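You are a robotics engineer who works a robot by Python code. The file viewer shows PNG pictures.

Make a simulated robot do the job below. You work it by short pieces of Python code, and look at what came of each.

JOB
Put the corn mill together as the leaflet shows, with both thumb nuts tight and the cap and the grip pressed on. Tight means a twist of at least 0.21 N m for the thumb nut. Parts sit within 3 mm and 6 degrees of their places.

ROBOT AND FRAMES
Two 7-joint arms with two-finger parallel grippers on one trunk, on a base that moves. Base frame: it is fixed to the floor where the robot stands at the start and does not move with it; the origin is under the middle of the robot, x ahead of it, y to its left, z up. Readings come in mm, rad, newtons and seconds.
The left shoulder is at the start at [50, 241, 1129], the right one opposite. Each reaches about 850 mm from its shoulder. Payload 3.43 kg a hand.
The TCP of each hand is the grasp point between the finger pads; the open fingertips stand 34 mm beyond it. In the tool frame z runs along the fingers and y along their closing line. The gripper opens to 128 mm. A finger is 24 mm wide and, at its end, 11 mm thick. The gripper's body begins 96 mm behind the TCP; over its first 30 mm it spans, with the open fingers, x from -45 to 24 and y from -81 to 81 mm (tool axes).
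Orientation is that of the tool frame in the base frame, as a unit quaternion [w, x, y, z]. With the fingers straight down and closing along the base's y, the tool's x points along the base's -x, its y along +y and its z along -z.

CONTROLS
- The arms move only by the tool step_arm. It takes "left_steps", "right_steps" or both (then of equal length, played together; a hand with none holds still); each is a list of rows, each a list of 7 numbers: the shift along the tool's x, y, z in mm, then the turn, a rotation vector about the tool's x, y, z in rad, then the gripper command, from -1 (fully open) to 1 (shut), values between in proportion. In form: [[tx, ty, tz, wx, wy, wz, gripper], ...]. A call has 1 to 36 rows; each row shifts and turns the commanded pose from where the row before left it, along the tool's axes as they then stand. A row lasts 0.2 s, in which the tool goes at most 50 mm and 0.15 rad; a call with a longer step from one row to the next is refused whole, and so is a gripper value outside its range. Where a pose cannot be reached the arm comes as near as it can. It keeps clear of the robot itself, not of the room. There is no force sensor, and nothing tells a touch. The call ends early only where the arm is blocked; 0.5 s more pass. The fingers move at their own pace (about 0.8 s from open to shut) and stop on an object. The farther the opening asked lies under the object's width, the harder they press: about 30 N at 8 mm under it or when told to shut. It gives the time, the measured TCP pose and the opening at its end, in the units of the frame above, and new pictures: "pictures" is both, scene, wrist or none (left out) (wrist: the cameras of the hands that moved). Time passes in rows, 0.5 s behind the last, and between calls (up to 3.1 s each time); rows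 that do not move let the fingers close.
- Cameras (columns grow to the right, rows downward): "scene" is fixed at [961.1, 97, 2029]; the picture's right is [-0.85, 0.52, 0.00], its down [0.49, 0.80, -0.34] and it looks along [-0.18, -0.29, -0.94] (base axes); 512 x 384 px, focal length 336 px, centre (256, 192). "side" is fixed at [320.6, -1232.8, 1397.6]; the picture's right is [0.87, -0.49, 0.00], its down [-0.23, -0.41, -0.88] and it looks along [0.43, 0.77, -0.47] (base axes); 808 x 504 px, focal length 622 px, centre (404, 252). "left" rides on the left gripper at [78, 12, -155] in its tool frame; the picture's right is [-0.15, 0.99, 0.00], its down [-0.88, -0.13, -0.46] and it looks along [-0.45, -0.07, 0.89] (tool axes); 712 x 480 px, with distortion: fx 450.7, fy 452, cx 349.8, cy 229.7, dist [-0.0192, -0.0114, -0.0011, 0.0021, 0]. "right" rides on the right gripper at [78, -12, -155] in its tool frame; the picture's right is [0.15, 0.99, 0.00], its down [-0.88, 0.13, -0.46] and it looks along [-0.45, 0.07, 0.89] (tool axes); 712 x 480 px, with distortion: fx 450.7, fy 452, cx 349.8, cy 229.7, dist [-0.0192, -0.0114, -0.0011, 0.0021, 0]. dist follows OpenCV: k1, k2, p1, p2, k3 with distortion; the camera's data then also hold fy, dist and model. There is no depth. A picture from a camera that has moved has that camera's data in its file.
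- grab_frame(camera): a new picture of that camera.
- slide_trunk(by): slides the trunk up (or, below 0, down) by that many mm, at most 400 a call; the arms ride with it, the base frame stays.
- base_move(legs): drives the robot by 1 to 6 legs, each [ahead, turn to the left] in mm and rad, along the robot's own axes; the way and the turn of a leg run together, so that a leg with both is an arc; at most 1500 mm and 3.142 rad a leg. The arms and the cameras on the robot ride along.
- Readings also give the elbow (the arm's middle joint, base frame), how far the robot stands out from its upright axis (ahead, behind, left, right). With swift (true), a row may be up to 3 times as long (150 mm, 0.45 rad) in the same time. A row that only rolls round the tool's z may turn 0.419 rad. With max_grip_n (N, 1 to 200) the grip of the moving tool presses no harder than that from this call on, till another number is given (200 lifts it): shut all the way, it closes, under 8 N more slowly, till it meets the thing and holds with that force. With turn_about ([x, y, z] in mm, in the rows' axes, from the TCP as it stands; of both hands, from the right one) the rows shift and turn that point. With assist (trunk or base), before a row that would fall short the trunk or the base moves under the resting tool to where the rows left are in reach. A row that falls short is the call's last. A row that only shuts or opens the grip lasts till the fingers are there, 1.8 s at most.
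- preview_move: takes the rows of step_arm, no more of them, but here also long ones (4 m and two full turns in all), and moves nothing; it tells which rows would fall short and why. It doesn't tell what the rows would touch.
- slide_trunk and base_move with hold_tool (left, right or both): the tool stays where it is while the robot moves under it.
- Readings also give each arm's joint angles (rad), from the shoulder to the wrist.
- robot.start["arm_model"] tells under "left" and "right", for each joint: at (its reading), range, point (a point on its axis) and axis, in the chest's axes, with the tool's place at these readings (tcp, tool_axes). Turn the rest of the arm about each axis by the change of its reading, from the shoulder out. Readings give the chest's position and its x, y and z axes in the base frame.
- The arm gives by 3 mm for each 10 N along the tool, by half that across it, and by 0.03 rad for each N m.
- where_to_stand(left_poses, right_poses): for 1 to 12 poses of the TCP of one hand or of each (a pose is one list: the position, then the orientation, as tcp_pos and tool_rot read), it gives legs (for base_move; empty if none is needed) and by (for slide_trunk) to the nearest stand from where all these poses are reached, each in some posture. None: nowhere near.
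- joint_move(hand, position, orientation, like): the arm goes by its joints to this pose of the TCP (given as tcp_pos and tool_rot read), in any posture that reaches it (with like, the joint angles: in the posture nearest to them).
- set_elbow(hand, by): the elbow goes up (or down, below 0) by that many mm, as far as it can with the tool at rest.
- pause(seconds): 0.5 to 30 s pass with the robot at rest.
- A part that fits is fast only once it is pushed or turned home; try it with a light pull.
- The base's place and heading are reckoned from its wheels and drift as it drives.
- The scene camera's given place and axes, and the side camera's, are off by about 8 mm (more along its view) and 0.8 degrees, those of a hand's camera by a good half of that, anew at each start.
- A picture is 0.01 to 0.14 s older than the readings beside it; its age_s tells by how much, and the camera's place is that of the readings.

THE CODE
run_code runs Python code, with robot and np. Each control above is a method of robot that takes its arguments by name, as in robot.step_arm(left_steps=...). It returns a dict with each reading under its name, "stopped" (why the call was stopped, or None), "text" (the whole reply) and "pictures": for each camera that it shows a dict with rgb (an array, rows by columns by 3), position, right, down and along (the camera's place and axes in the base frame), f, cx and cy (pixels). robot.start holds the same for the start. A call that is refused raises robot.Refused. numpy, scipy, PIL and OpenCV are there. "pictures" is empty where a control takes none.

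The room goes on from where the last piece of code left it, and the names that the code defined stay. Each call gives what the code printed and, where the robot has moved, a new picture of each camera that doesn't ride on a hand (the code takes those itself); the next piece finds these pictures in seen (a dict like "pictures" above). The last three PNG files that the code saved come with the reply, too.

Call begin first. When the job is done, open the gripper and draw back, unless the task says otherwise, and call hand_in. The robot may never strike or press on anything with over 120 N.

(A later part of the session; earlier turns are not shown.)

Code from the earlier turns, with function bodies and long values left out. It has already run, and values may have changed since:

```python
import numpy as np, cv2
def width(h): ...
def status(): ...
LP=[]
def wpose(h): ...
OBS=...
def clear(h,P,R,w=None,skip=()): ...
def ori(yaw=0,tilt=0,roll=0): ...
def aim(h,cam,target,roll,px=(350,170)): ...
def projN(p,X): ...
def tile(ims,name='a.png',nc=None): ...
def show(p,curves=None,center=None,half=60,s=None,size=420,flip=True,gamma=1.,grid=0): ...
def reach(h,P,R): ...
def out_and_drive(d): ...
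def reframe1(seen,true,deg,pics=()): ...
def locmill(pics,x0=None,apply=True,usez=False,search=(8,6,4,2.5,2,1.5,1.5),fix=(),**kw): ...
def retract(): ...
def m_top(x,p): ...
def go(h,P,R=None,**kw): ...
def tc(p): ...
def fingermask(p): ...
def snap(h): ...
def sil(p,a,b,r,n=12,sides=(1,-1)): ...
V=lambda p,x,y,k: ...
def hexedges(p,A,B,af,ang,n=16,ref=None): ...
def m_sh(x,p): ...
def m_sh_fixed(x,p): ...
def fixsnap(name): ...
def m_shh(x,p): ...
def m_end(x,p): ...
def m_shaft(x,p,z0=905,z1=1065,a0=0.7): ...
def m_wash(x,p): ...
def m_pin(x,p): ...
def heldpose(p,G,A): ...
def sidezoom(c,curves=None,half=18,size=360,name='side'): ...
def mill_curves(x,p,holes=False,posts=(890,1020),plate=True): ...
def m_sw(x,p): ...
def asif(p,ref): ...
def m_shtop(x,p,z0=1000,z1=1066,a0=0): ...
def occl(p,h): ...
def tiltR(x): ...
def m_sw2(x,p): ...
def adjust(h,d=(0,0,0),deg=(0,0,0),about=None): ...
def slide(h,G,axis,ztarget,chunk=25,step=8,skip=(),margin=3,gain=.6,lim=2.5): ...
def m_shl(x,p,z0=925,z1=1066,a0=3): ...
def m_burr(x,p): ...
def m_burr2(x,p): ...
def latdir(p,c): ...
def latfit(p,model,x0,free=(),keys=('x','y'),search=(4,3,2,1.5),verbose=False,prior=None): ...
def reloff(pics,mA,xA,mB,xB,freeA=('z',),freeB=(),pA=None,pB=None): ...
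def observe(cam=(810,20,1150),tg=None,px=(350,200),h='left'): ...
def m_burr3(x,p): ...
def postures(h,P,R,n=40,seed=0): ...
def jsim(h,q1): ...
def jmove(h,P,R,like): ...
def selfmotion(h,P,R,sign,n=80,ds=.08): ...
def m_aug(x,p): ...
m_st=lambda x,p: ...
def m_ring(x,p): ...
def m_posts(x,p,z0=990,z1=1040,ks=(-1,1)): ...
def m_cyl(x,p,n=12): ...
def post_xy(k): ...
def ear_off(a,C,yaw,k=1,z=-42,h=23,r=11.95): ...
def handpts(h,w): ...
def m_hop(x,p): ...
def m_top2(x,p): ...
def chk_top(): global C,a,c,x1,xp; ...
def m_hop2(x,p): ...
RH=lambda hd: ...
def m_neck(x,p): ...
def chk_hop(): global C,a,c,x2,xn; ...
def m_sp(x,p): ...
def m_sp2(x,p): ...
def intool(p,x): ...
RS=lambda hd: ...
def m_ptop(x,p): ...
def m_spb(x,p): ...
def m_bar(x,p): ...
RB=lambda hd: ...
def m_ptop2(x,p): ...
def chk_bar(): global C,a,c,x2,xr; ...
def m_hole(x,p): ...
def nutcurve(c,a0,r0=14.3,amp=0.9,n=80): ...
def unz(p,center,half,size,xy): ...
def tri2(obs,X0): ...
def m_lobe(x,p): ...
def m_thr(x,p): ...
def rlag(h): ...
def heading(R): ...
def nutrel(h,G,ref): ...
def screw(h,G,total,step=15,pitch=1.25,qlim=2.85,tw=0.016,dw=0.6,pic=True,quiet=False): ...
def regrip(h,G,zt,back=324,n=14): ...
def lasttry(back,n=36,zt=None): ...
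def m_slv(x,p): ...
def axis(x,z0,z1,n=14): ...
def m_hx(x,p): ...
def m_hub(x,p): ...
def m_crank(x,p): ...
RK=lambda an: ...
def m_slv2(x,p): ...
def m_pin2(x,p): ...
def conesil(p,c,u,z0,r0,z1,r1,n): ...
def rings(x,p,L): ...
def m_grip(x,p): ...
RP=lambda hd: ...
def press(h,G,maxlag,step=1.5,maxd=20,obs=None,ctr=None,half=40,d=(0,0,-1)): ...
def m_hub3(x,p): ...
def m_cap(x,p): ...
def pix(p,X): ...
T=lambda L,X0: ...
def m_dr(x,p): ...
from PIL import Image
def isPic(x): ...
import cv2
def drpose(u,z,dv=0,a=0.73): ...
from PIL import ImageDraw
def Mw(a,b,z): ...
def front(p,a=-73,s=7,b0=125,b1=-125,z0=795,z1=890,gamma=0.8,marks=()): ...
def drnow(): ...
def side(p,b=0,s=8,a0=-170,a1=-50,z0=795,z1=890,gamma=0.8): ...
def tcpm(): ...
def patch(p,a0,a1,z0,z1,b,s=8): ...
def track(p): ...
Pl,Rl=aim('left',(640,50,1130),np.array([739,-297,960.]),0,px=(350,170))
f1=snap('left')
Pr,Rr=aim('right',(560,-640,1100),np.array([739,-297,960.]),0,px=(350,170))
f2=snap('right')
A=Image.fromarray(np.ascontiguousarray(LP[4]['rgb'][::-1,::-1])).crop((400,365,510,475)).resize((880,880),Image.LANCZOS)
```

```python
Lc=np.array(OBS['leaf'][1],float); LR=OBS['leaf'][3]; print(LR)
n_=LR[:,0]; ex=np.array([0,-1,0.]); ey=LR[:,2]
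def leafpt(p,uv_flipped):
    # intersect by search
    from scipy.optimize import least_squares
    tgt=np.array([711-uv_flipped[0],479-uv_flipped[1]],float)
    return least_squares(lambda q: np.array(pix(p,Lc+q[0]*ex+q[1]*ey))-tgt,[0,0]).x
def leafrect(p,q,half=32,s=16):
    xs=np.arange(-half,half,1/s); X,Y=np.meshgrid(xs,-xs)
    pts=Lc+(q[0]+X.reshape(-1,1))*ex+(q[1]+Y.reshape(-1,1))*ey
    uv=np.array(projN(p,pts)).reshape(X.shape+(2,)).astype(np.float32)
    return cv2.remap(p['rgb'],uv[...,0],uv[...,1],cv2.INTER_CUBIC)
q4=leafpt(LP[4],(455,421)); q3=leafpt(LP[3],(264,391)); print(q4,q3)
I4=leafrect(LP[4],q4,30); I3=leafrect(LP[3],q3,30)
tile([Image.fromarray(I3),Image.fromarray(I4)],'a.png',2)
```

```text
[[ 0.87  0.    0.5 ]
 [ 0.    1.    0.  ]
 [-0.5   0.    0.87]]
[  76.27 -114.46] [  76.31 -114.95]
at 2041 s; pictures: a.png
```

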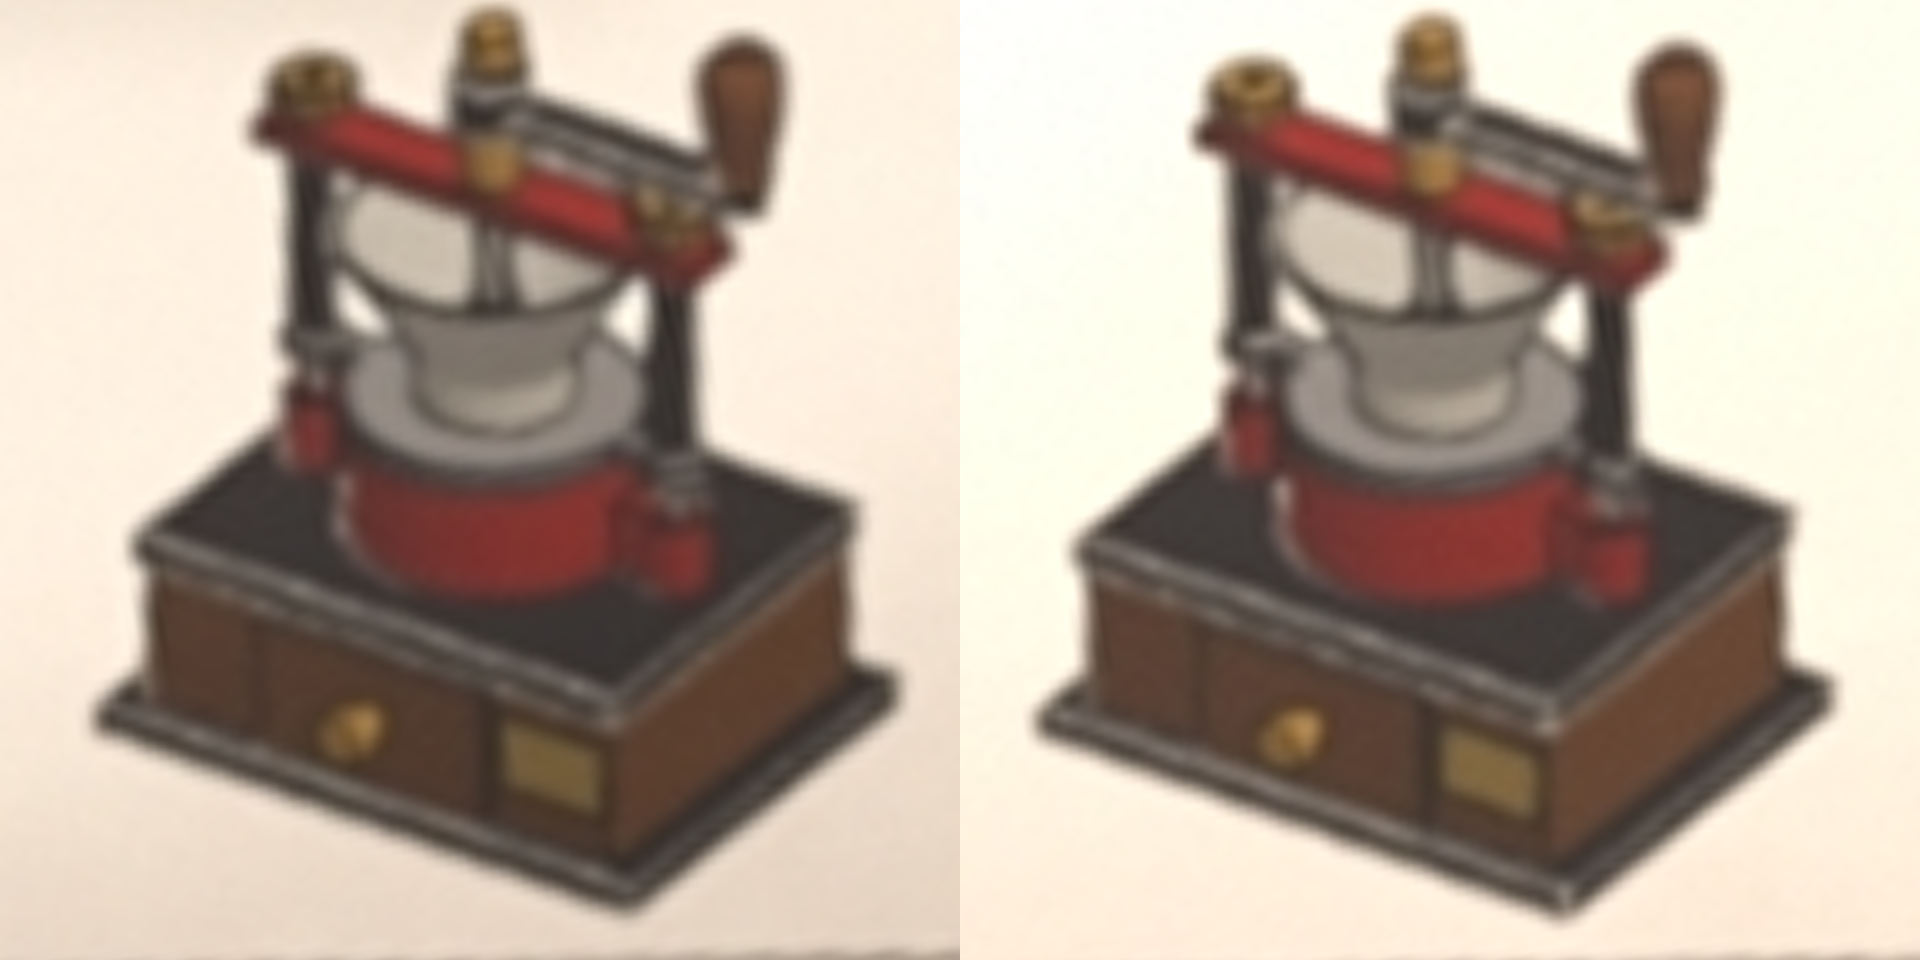

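```python
def axview(p,c,z0=1010,z1=1130,half=26,s=8,gamma=0.8):
    c=np.array([c[0],c[1],0.]); d=c-p['position']; d[2]=0; d/=np.linalg.norm(d); r=np.array([d[1],-d[0],0])
    xs=np.arange(-half,half,1/s); zs=np.arange(z1,z0,-1/s); X,Z=np.meshgrid(xs,zs)
    pts=c+X.reshape(-1,1)*r+Z.reshape(-1,1)*np.array([0,0,1.])
    uv=np.array(projN(p,pts)).reshape(X.shape+(2,)).astype(np.float32)
    im=cv2.remap(p['rgb'],uv[...,0],uv[...,1],cv2.INTER_CUBIC); im=Image.fromarray((255*(im/255.)**gamma).astype(np.uint8)); dd=ImageDraw.Draw(im)
    for z in range(z0,z1,5):
        y=(z1-z)*s
        if z%10==0: dd.text((2,y-5),str(z),fill=(0,200,0))
        for x in range(-20,21,10): X_=(x+half)*s; dd.ellipse([X_-1,y-1,X_+1,y+1],fill=(0,255,0))
    return im
Pr,Rr=aim('right',(520,-610,1075),np.array([739,-330,1060.]),0,px=(350,260))
print(Pr,heading(Rr),clear('right',Pr,Rr)[:2],reach('right',Pr,Rr))
tile([axview(f1,Mw(0,78,0)),axview(f1,Mw(0,0,0)),axview(f1,Mw(0,-108.5,0)),axview(f2,Mw(0,0,0))],'a.png',4)
print(f1['position'],f2['position'])
```

```text
[ 625.08 -481.04 1051.65] 36.54011383969806 [(88.6, 'finger', 'pin'), (90.8, 'finger', 'arm')] every row is in reach
[ 639.3    49.39 1130.54] [ 559.92 -639.93 1101.01]
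at 2041 s; pictures: scene, side, a.png
```

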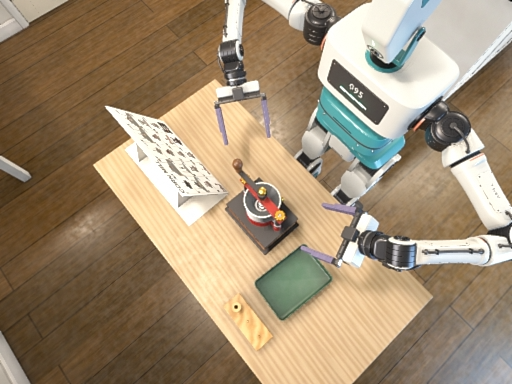

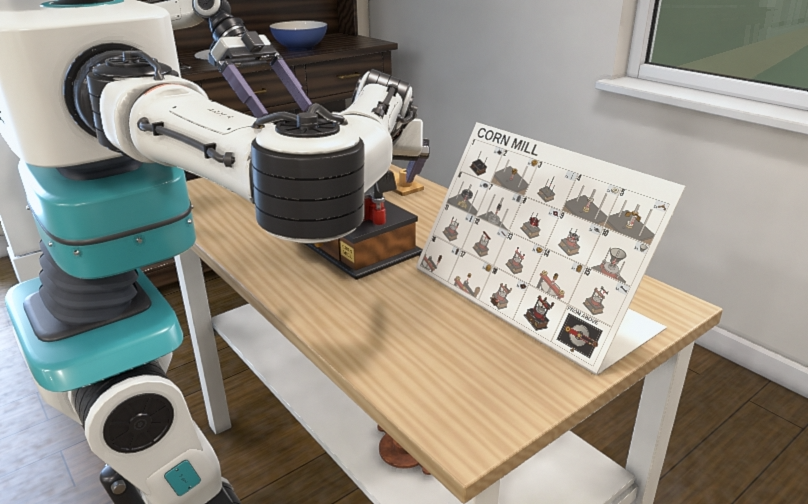

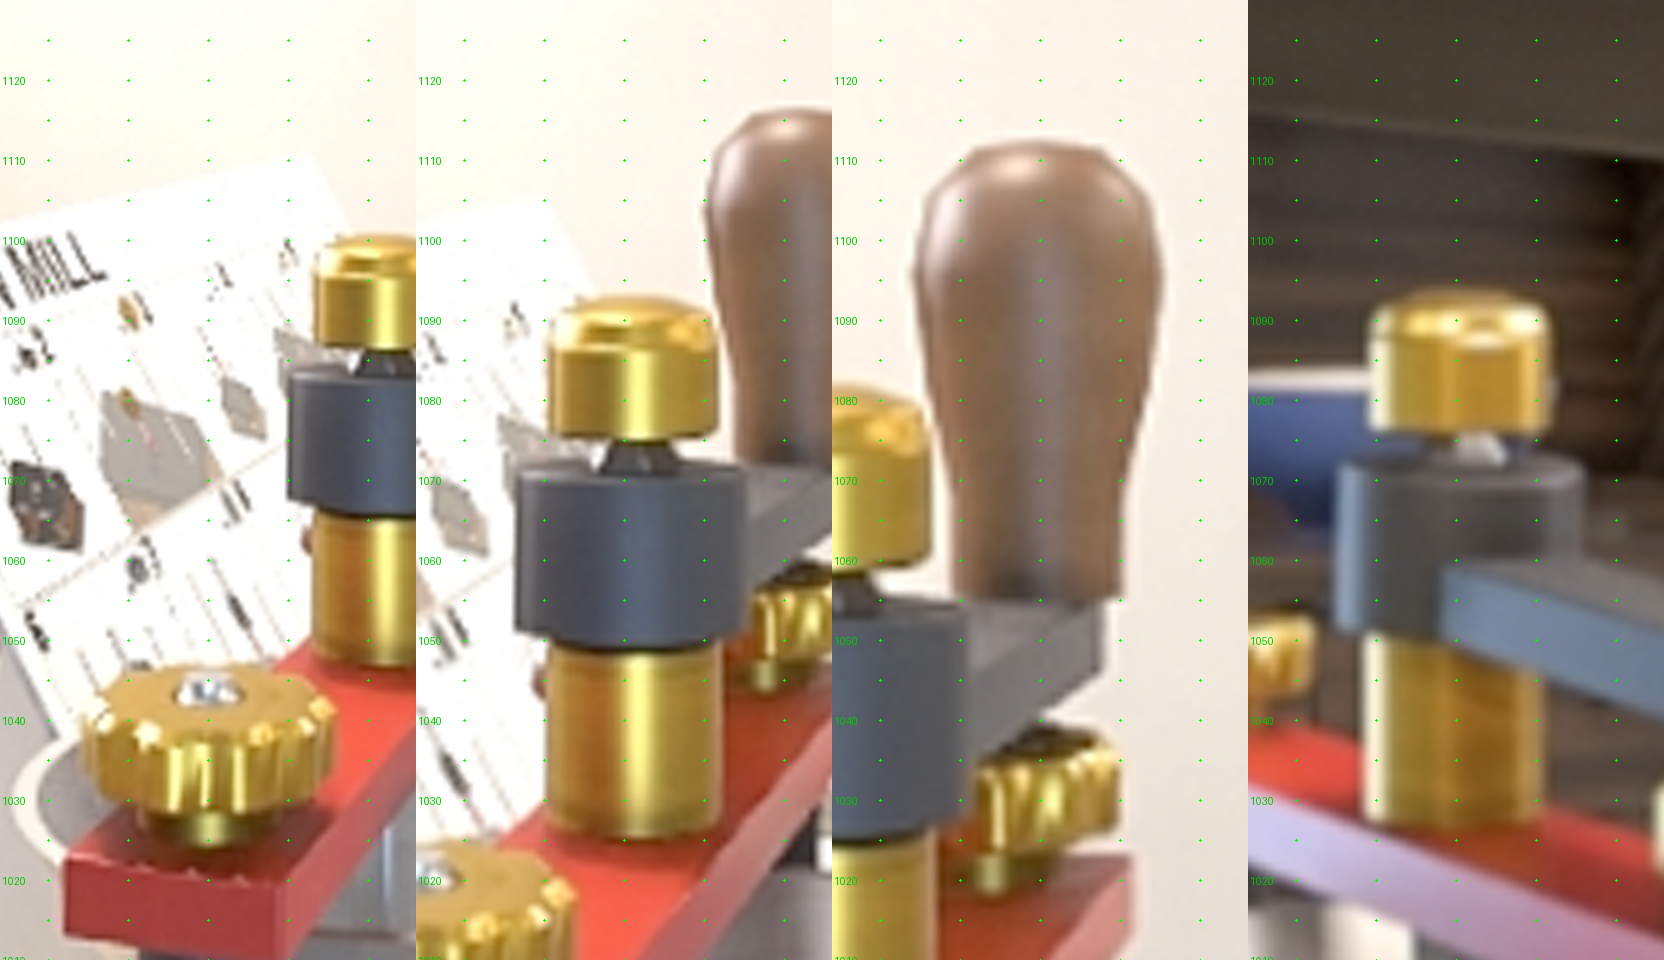

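```python
from scipy.optimize import least_squares, minimize
from scipy.ndimage import gaussian_filter, binary_fill_holes, distance_transform_edt, map_coordinates
th=np.linspace(0,2*np.pi,48,endpoint=False)
def rev(b,prof,a=0): return np.array([[a+r*np.cos(t),b+r*np.sin(t),z] for r,z in prof for t in th])
def box(a0,a1,b0,b1,z0,z1): return np.array([[a,b,z] for a in(a0,a1) for b in(b0,b1) for z in(z0,z1)],float)
def parts(dc=0,dg=0,dn=0):
    return dict(base=box(-84,84,-112,112,801.3,811.3),body=box(-74.5,74.5,-99.5,99.5,811,871),top=box(-77.5,77.5,-102.6,102.6,871,883.1),
     bar=box(-14,14,-95,95,1019.5,1027.5),nutL=rev(78,[(15,1034.5+dn),(15,1041+dn),(14,1042.5+dn)]),nutR=rev(-78,[(15,1034.5),(15,1041),(14,1042.5)]),
     spL=rev(78,[(9,935),(9,1019)]),spR=rev(-78,[(9,935),(9,1019)]),sl=rev(0,[(11,1027.5),(11,1051)]),hub=rev(0,[(14.8,1051.3),(14.8,1072)]),
     cap=rev(0,[(10.8,1076.3+dc),(10.8,1089+dc),(9,1091.5+dc),(5,1093+dc)]),arm=box(-7,7,-114,0,1051.3,1059.3),
     grip=rev(-107,[(10.8,1059.3),(15.5,1099+dg),(14,1108+dg),(9,1114+dg),(4,1115+dg)]))
I4b=leafrect(LP[4],q4,33); I3b=leafrect(LP[3],q3,33)
def outline(I):
    f=I.astype(float); bg=cv2.dilate(I,np.ones((301,301),np.uint8)).astype(float); bg=gaussian_filter(bg,(40,40,0))
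    g=(f/bg)[...,2]; m=g<0.62; m[-60:]=False
    n,lab=cv2.connectedComponents(m.astype(np.uint8)); m=binary_fill_holes(lab==lab[750,400])
    c=max(cv2.findContours(m.astype(np.uint8),cv2.RETR_EXTERNAL,cv2.CHAIN_APPROX_NONE)[0],key=len)[:,0].astype(float)
    return c[::5]
def prj(X,k):
    Y=(X-[0,0,883.1]); w=1+Y@k[8:11]*1e-4
    return np.stack([(Y@k[0:3])/w+k[3],(Y@k[4:7])/w+k[7]],1)
def sd(pts,hull):
    h=hull[:,0]; e=np.roll(h,-1,0)-h; L=(e**2).sum(1)+1e-9
    t=np.clip(((pts[:,None]-h)*e).sum(2)/L,0,1); d=np.linalg.norm(pts[:,None]-h-t[...,None]*e,axis=2).min(1)
    cr=e[:,0]*(pts[:,None,1]-h[:,1])-e[:,1]*(pts[:,None,0]-h[:,0]); ins=(cr>=0).all(1)|(cr<=0).all(1)
    return np.where(ins,-d,d)
def hullof(P): return P[cv2.convexHull(P.astype(np.float32),returnPoints=False)[:,0]][:,None]
def resid(k,c,free):
    ps=parts(k[12],k[13] if free else 0)
    return np.min([sd(c,hullof(prj(X,k))) for X in ps.values()],0)-k[11]
outs=[]
for I in(I3b,I4b):
    c=outline(I); c=c[~((c[:,1]>360)&(c[:,1]<520)&(c[:,0]<400))]
    for persp in(0,1):
        k0=np.array([1.535,-2.281,0,523+(20 if I is I3b else 0),-1.161,-0.702,-2.42,578,0,0,0,4,0,0.])
        idx=[0,1,2,3,4,5,6,7,11,12]+([8,9,10] if persp else [])
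        def F(z):
            k=k0.copy(); k[idx]=z; return resid(k,c,False)
        r=least_squares(F,k0[idx],loss='soft_l1',f_scale=2,diff_step=None,x_scale='jac'); k=k0.copy(); k[idx]=r.x
        print(persp,'cap dz %.1f'%k[12],'outline %.1f'%k[11],'med',np.median(abs(r.fun)).round(2),np.round(k[:11],2))
    im=Image.fromarray(I); d=ImageDraw.Draw(im)
    for X in parts().values():
        h=hullof(prj(X,k))[:,0]; d.line([tuple(x) for x in np.vstack([h,h[:1]])],fill=(0,255,0))
    outs.append(im.crop((60,0,1040,1020)))
tile(outs,'a.png',2)
```

```text
0 cap dz -2.1 outline 2.2 med 1.35 [  1.6   -2.33  -0.03 545.69  -1.25  -0.81  -2.4  568.43   0.     0.     0.  ]
1 cap dz -1.1 outline 2.4 med 1.15 [  1.56  -2.34  -0.01 542.3   -1.24  -0.8   -2.42 566.42  -0.75   0.34   0.77]
0 cap dz -16.9 outline 1.7 med 1.61 [  1.58  -2.31  -0.03 523.75  -1.25  -0.81  -2.41 572.8    0.     0.     0.  ]
1 cap dz -1.7 outline 2.1 med 1.05 [  1.53  -2.32  -0.01 519.93  -1.24  -0.8   -2.42 570.56  -0.71   0.46   0.95]
at 2041 s; pictures: a.png
```

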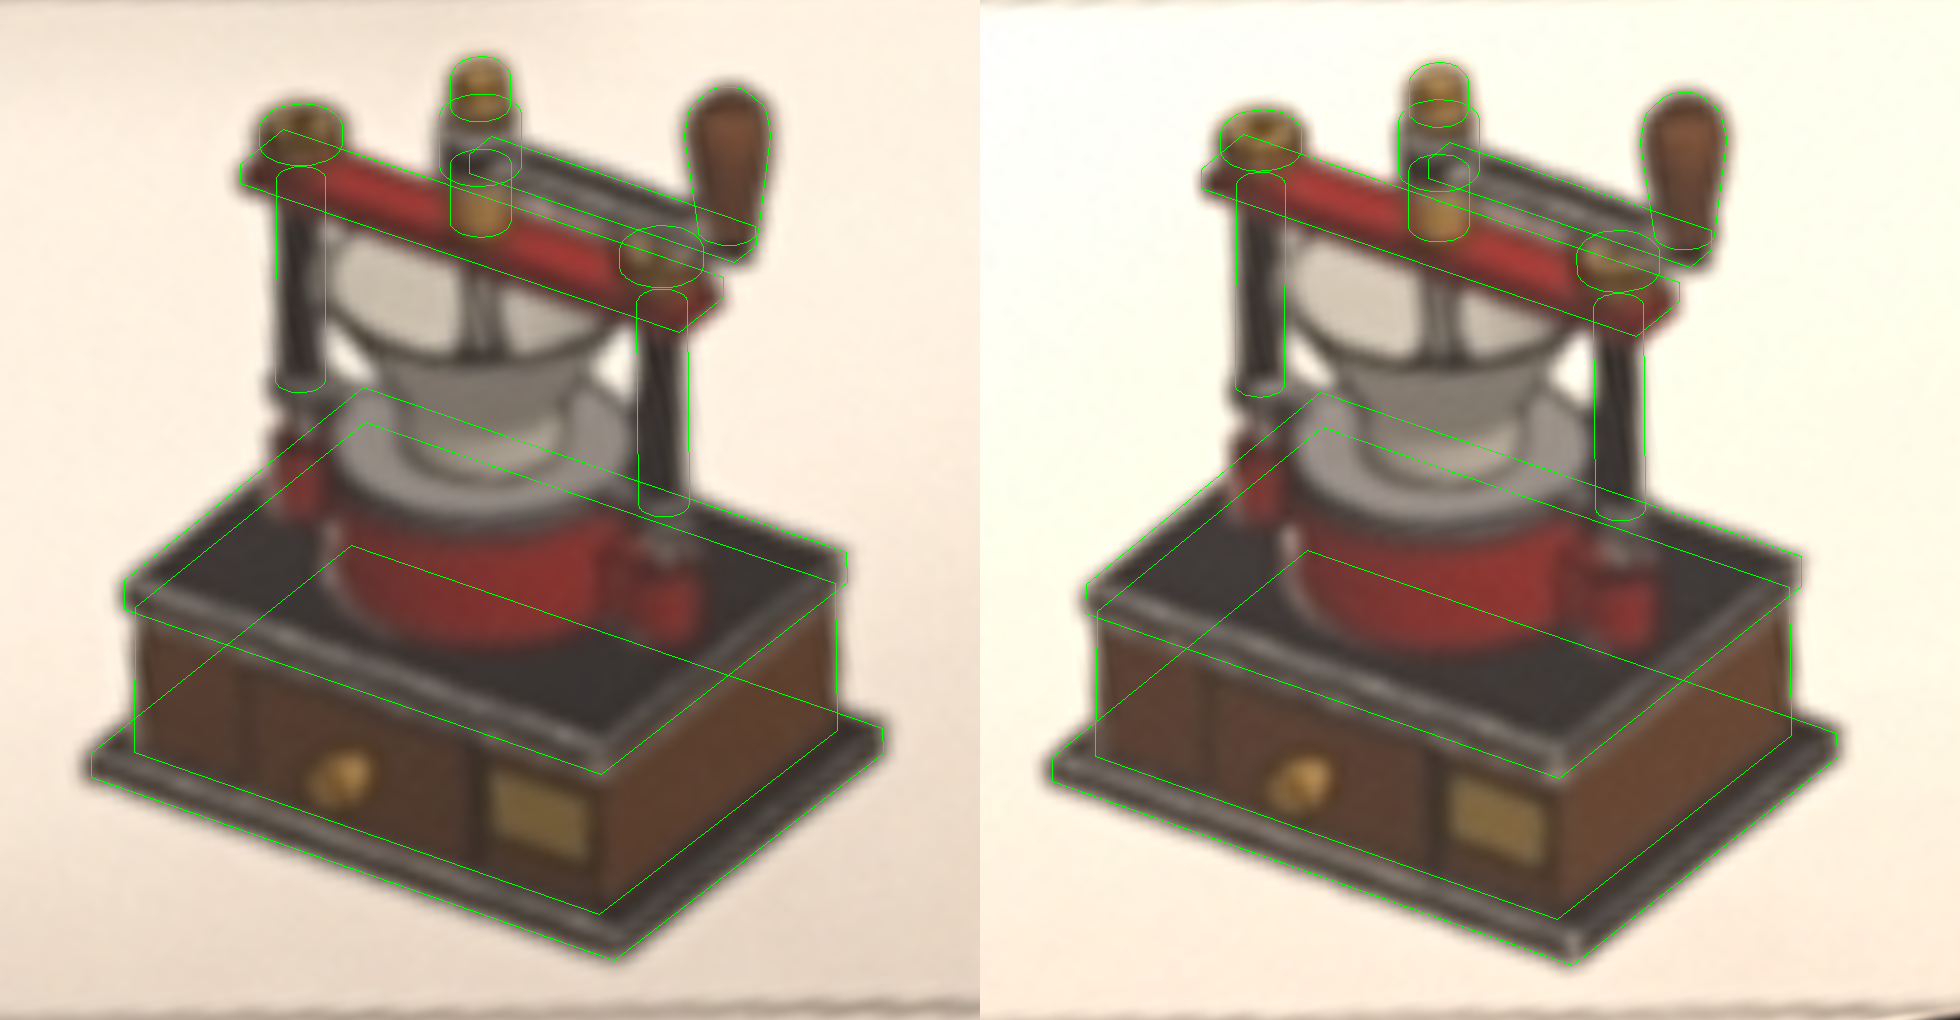

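```python
go('right',(560,-640,1060),ori(70,45))
go('left',(640,40,1120),ori(-70,45))
pause=robot.pause(seconds=2)
print(width('left'),width('right'),clear('left',*wpose('left'))[:1],clear('right',*wpose('right'))[:1])
f1=snap('left'); f2=snap('right')
sc=robot.grab_frame(camera='scene')['pictures']['scene']['rgb']
tile([Image.fromarray(robot.start['pictures']['scene']['rgb']).resize((922,691)),Image.fromarray(sc).resize((922,691))],'a.png',2)
tile([Image.fromarray(p['rgb'][::-1,::-1]) for p in(f1,f2)],'b.png',2)
status()
```

```text
128.0 128.2 [(243.1, 'finger', 'bar')] [(225.9, 'finger', 'table')]
left [756.4, 221.4, 1118.4] [0.312, 0.538, 0.749, -0.226] w 128.0 q [1.211, 1.653, -1.035, 1.843, 2.325, -1.318, -1.052] el [413.2, 427.5, 1232.2]
right [661.9, -456.2, 1059.9] [0.316, -0.523, 0.761, 0.218] w 128.2 q [1.555, 1.92, -1.548, 2.168, 2.276, -1.164, -1.122] el [305.2, -663.1, 1223.4]
base [350.5, -124.2, -0.017] chest [352.9, -123.4, 1222.6] trunk [-394.0, 7.0] out [478.0, 280.0, 605.0, 593.0] t 2045.0
at 2047 s; pictures: scene, side, a.png, b.png
```

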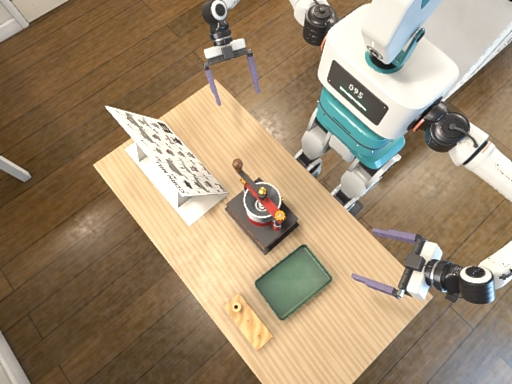

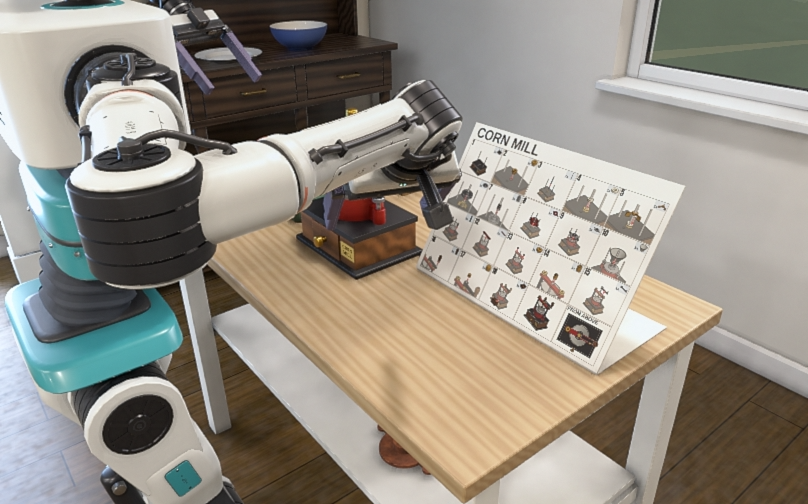

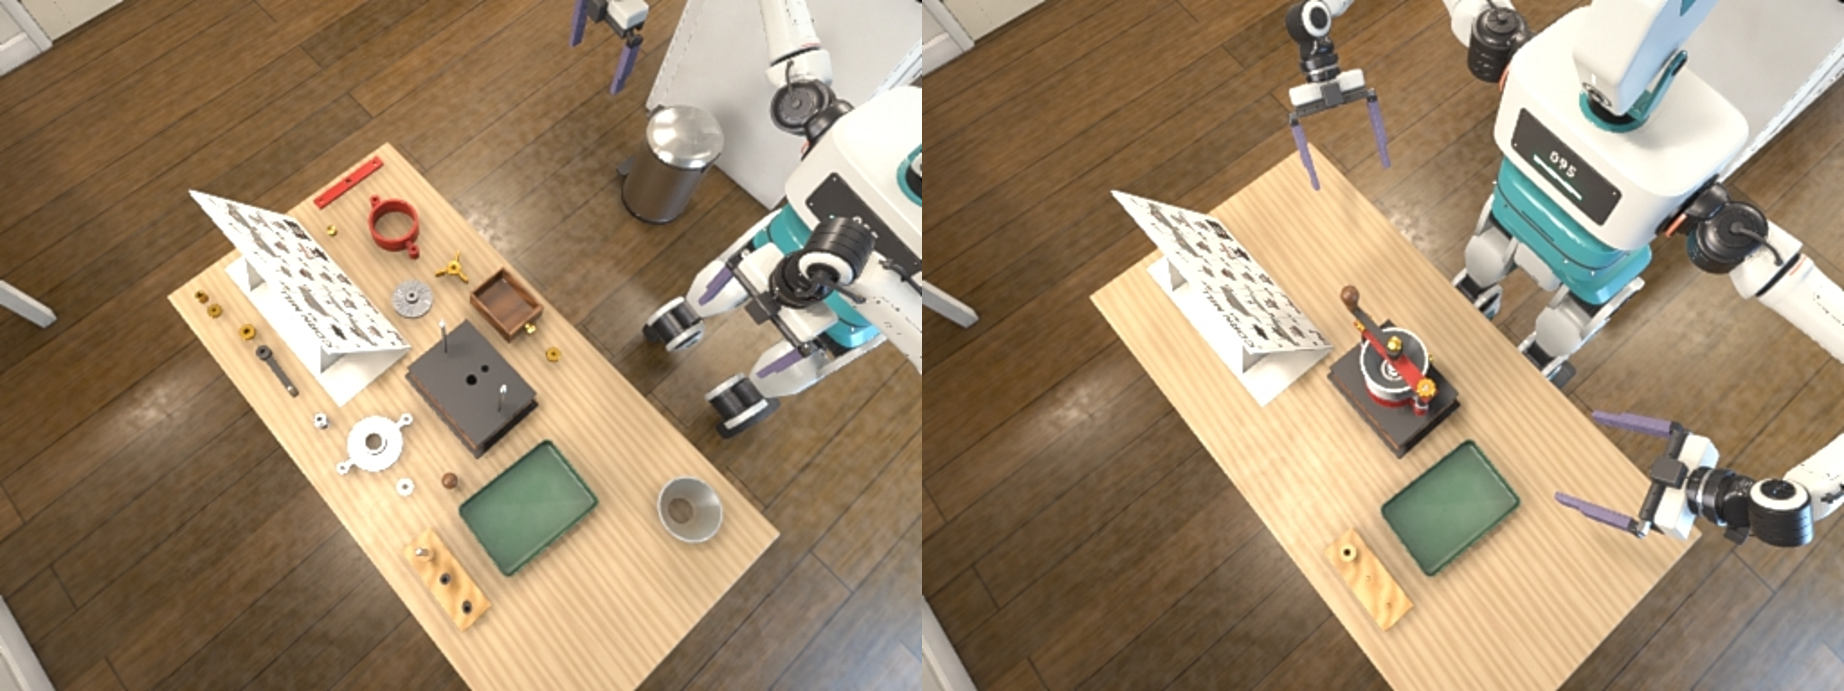

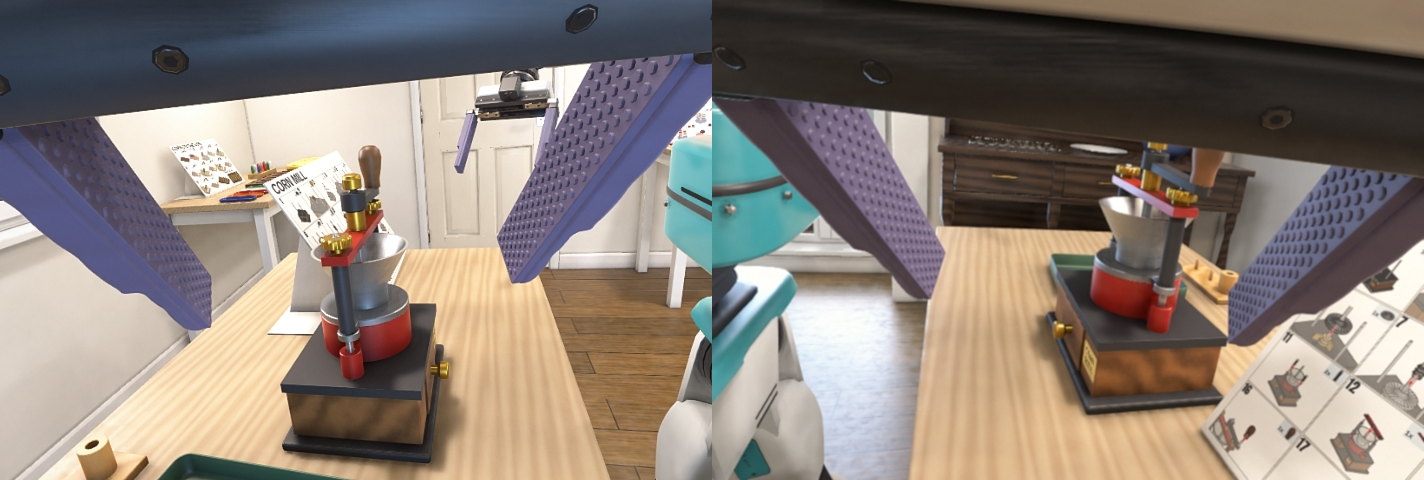

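Request:
hand_in()

```text
Handed in.
```

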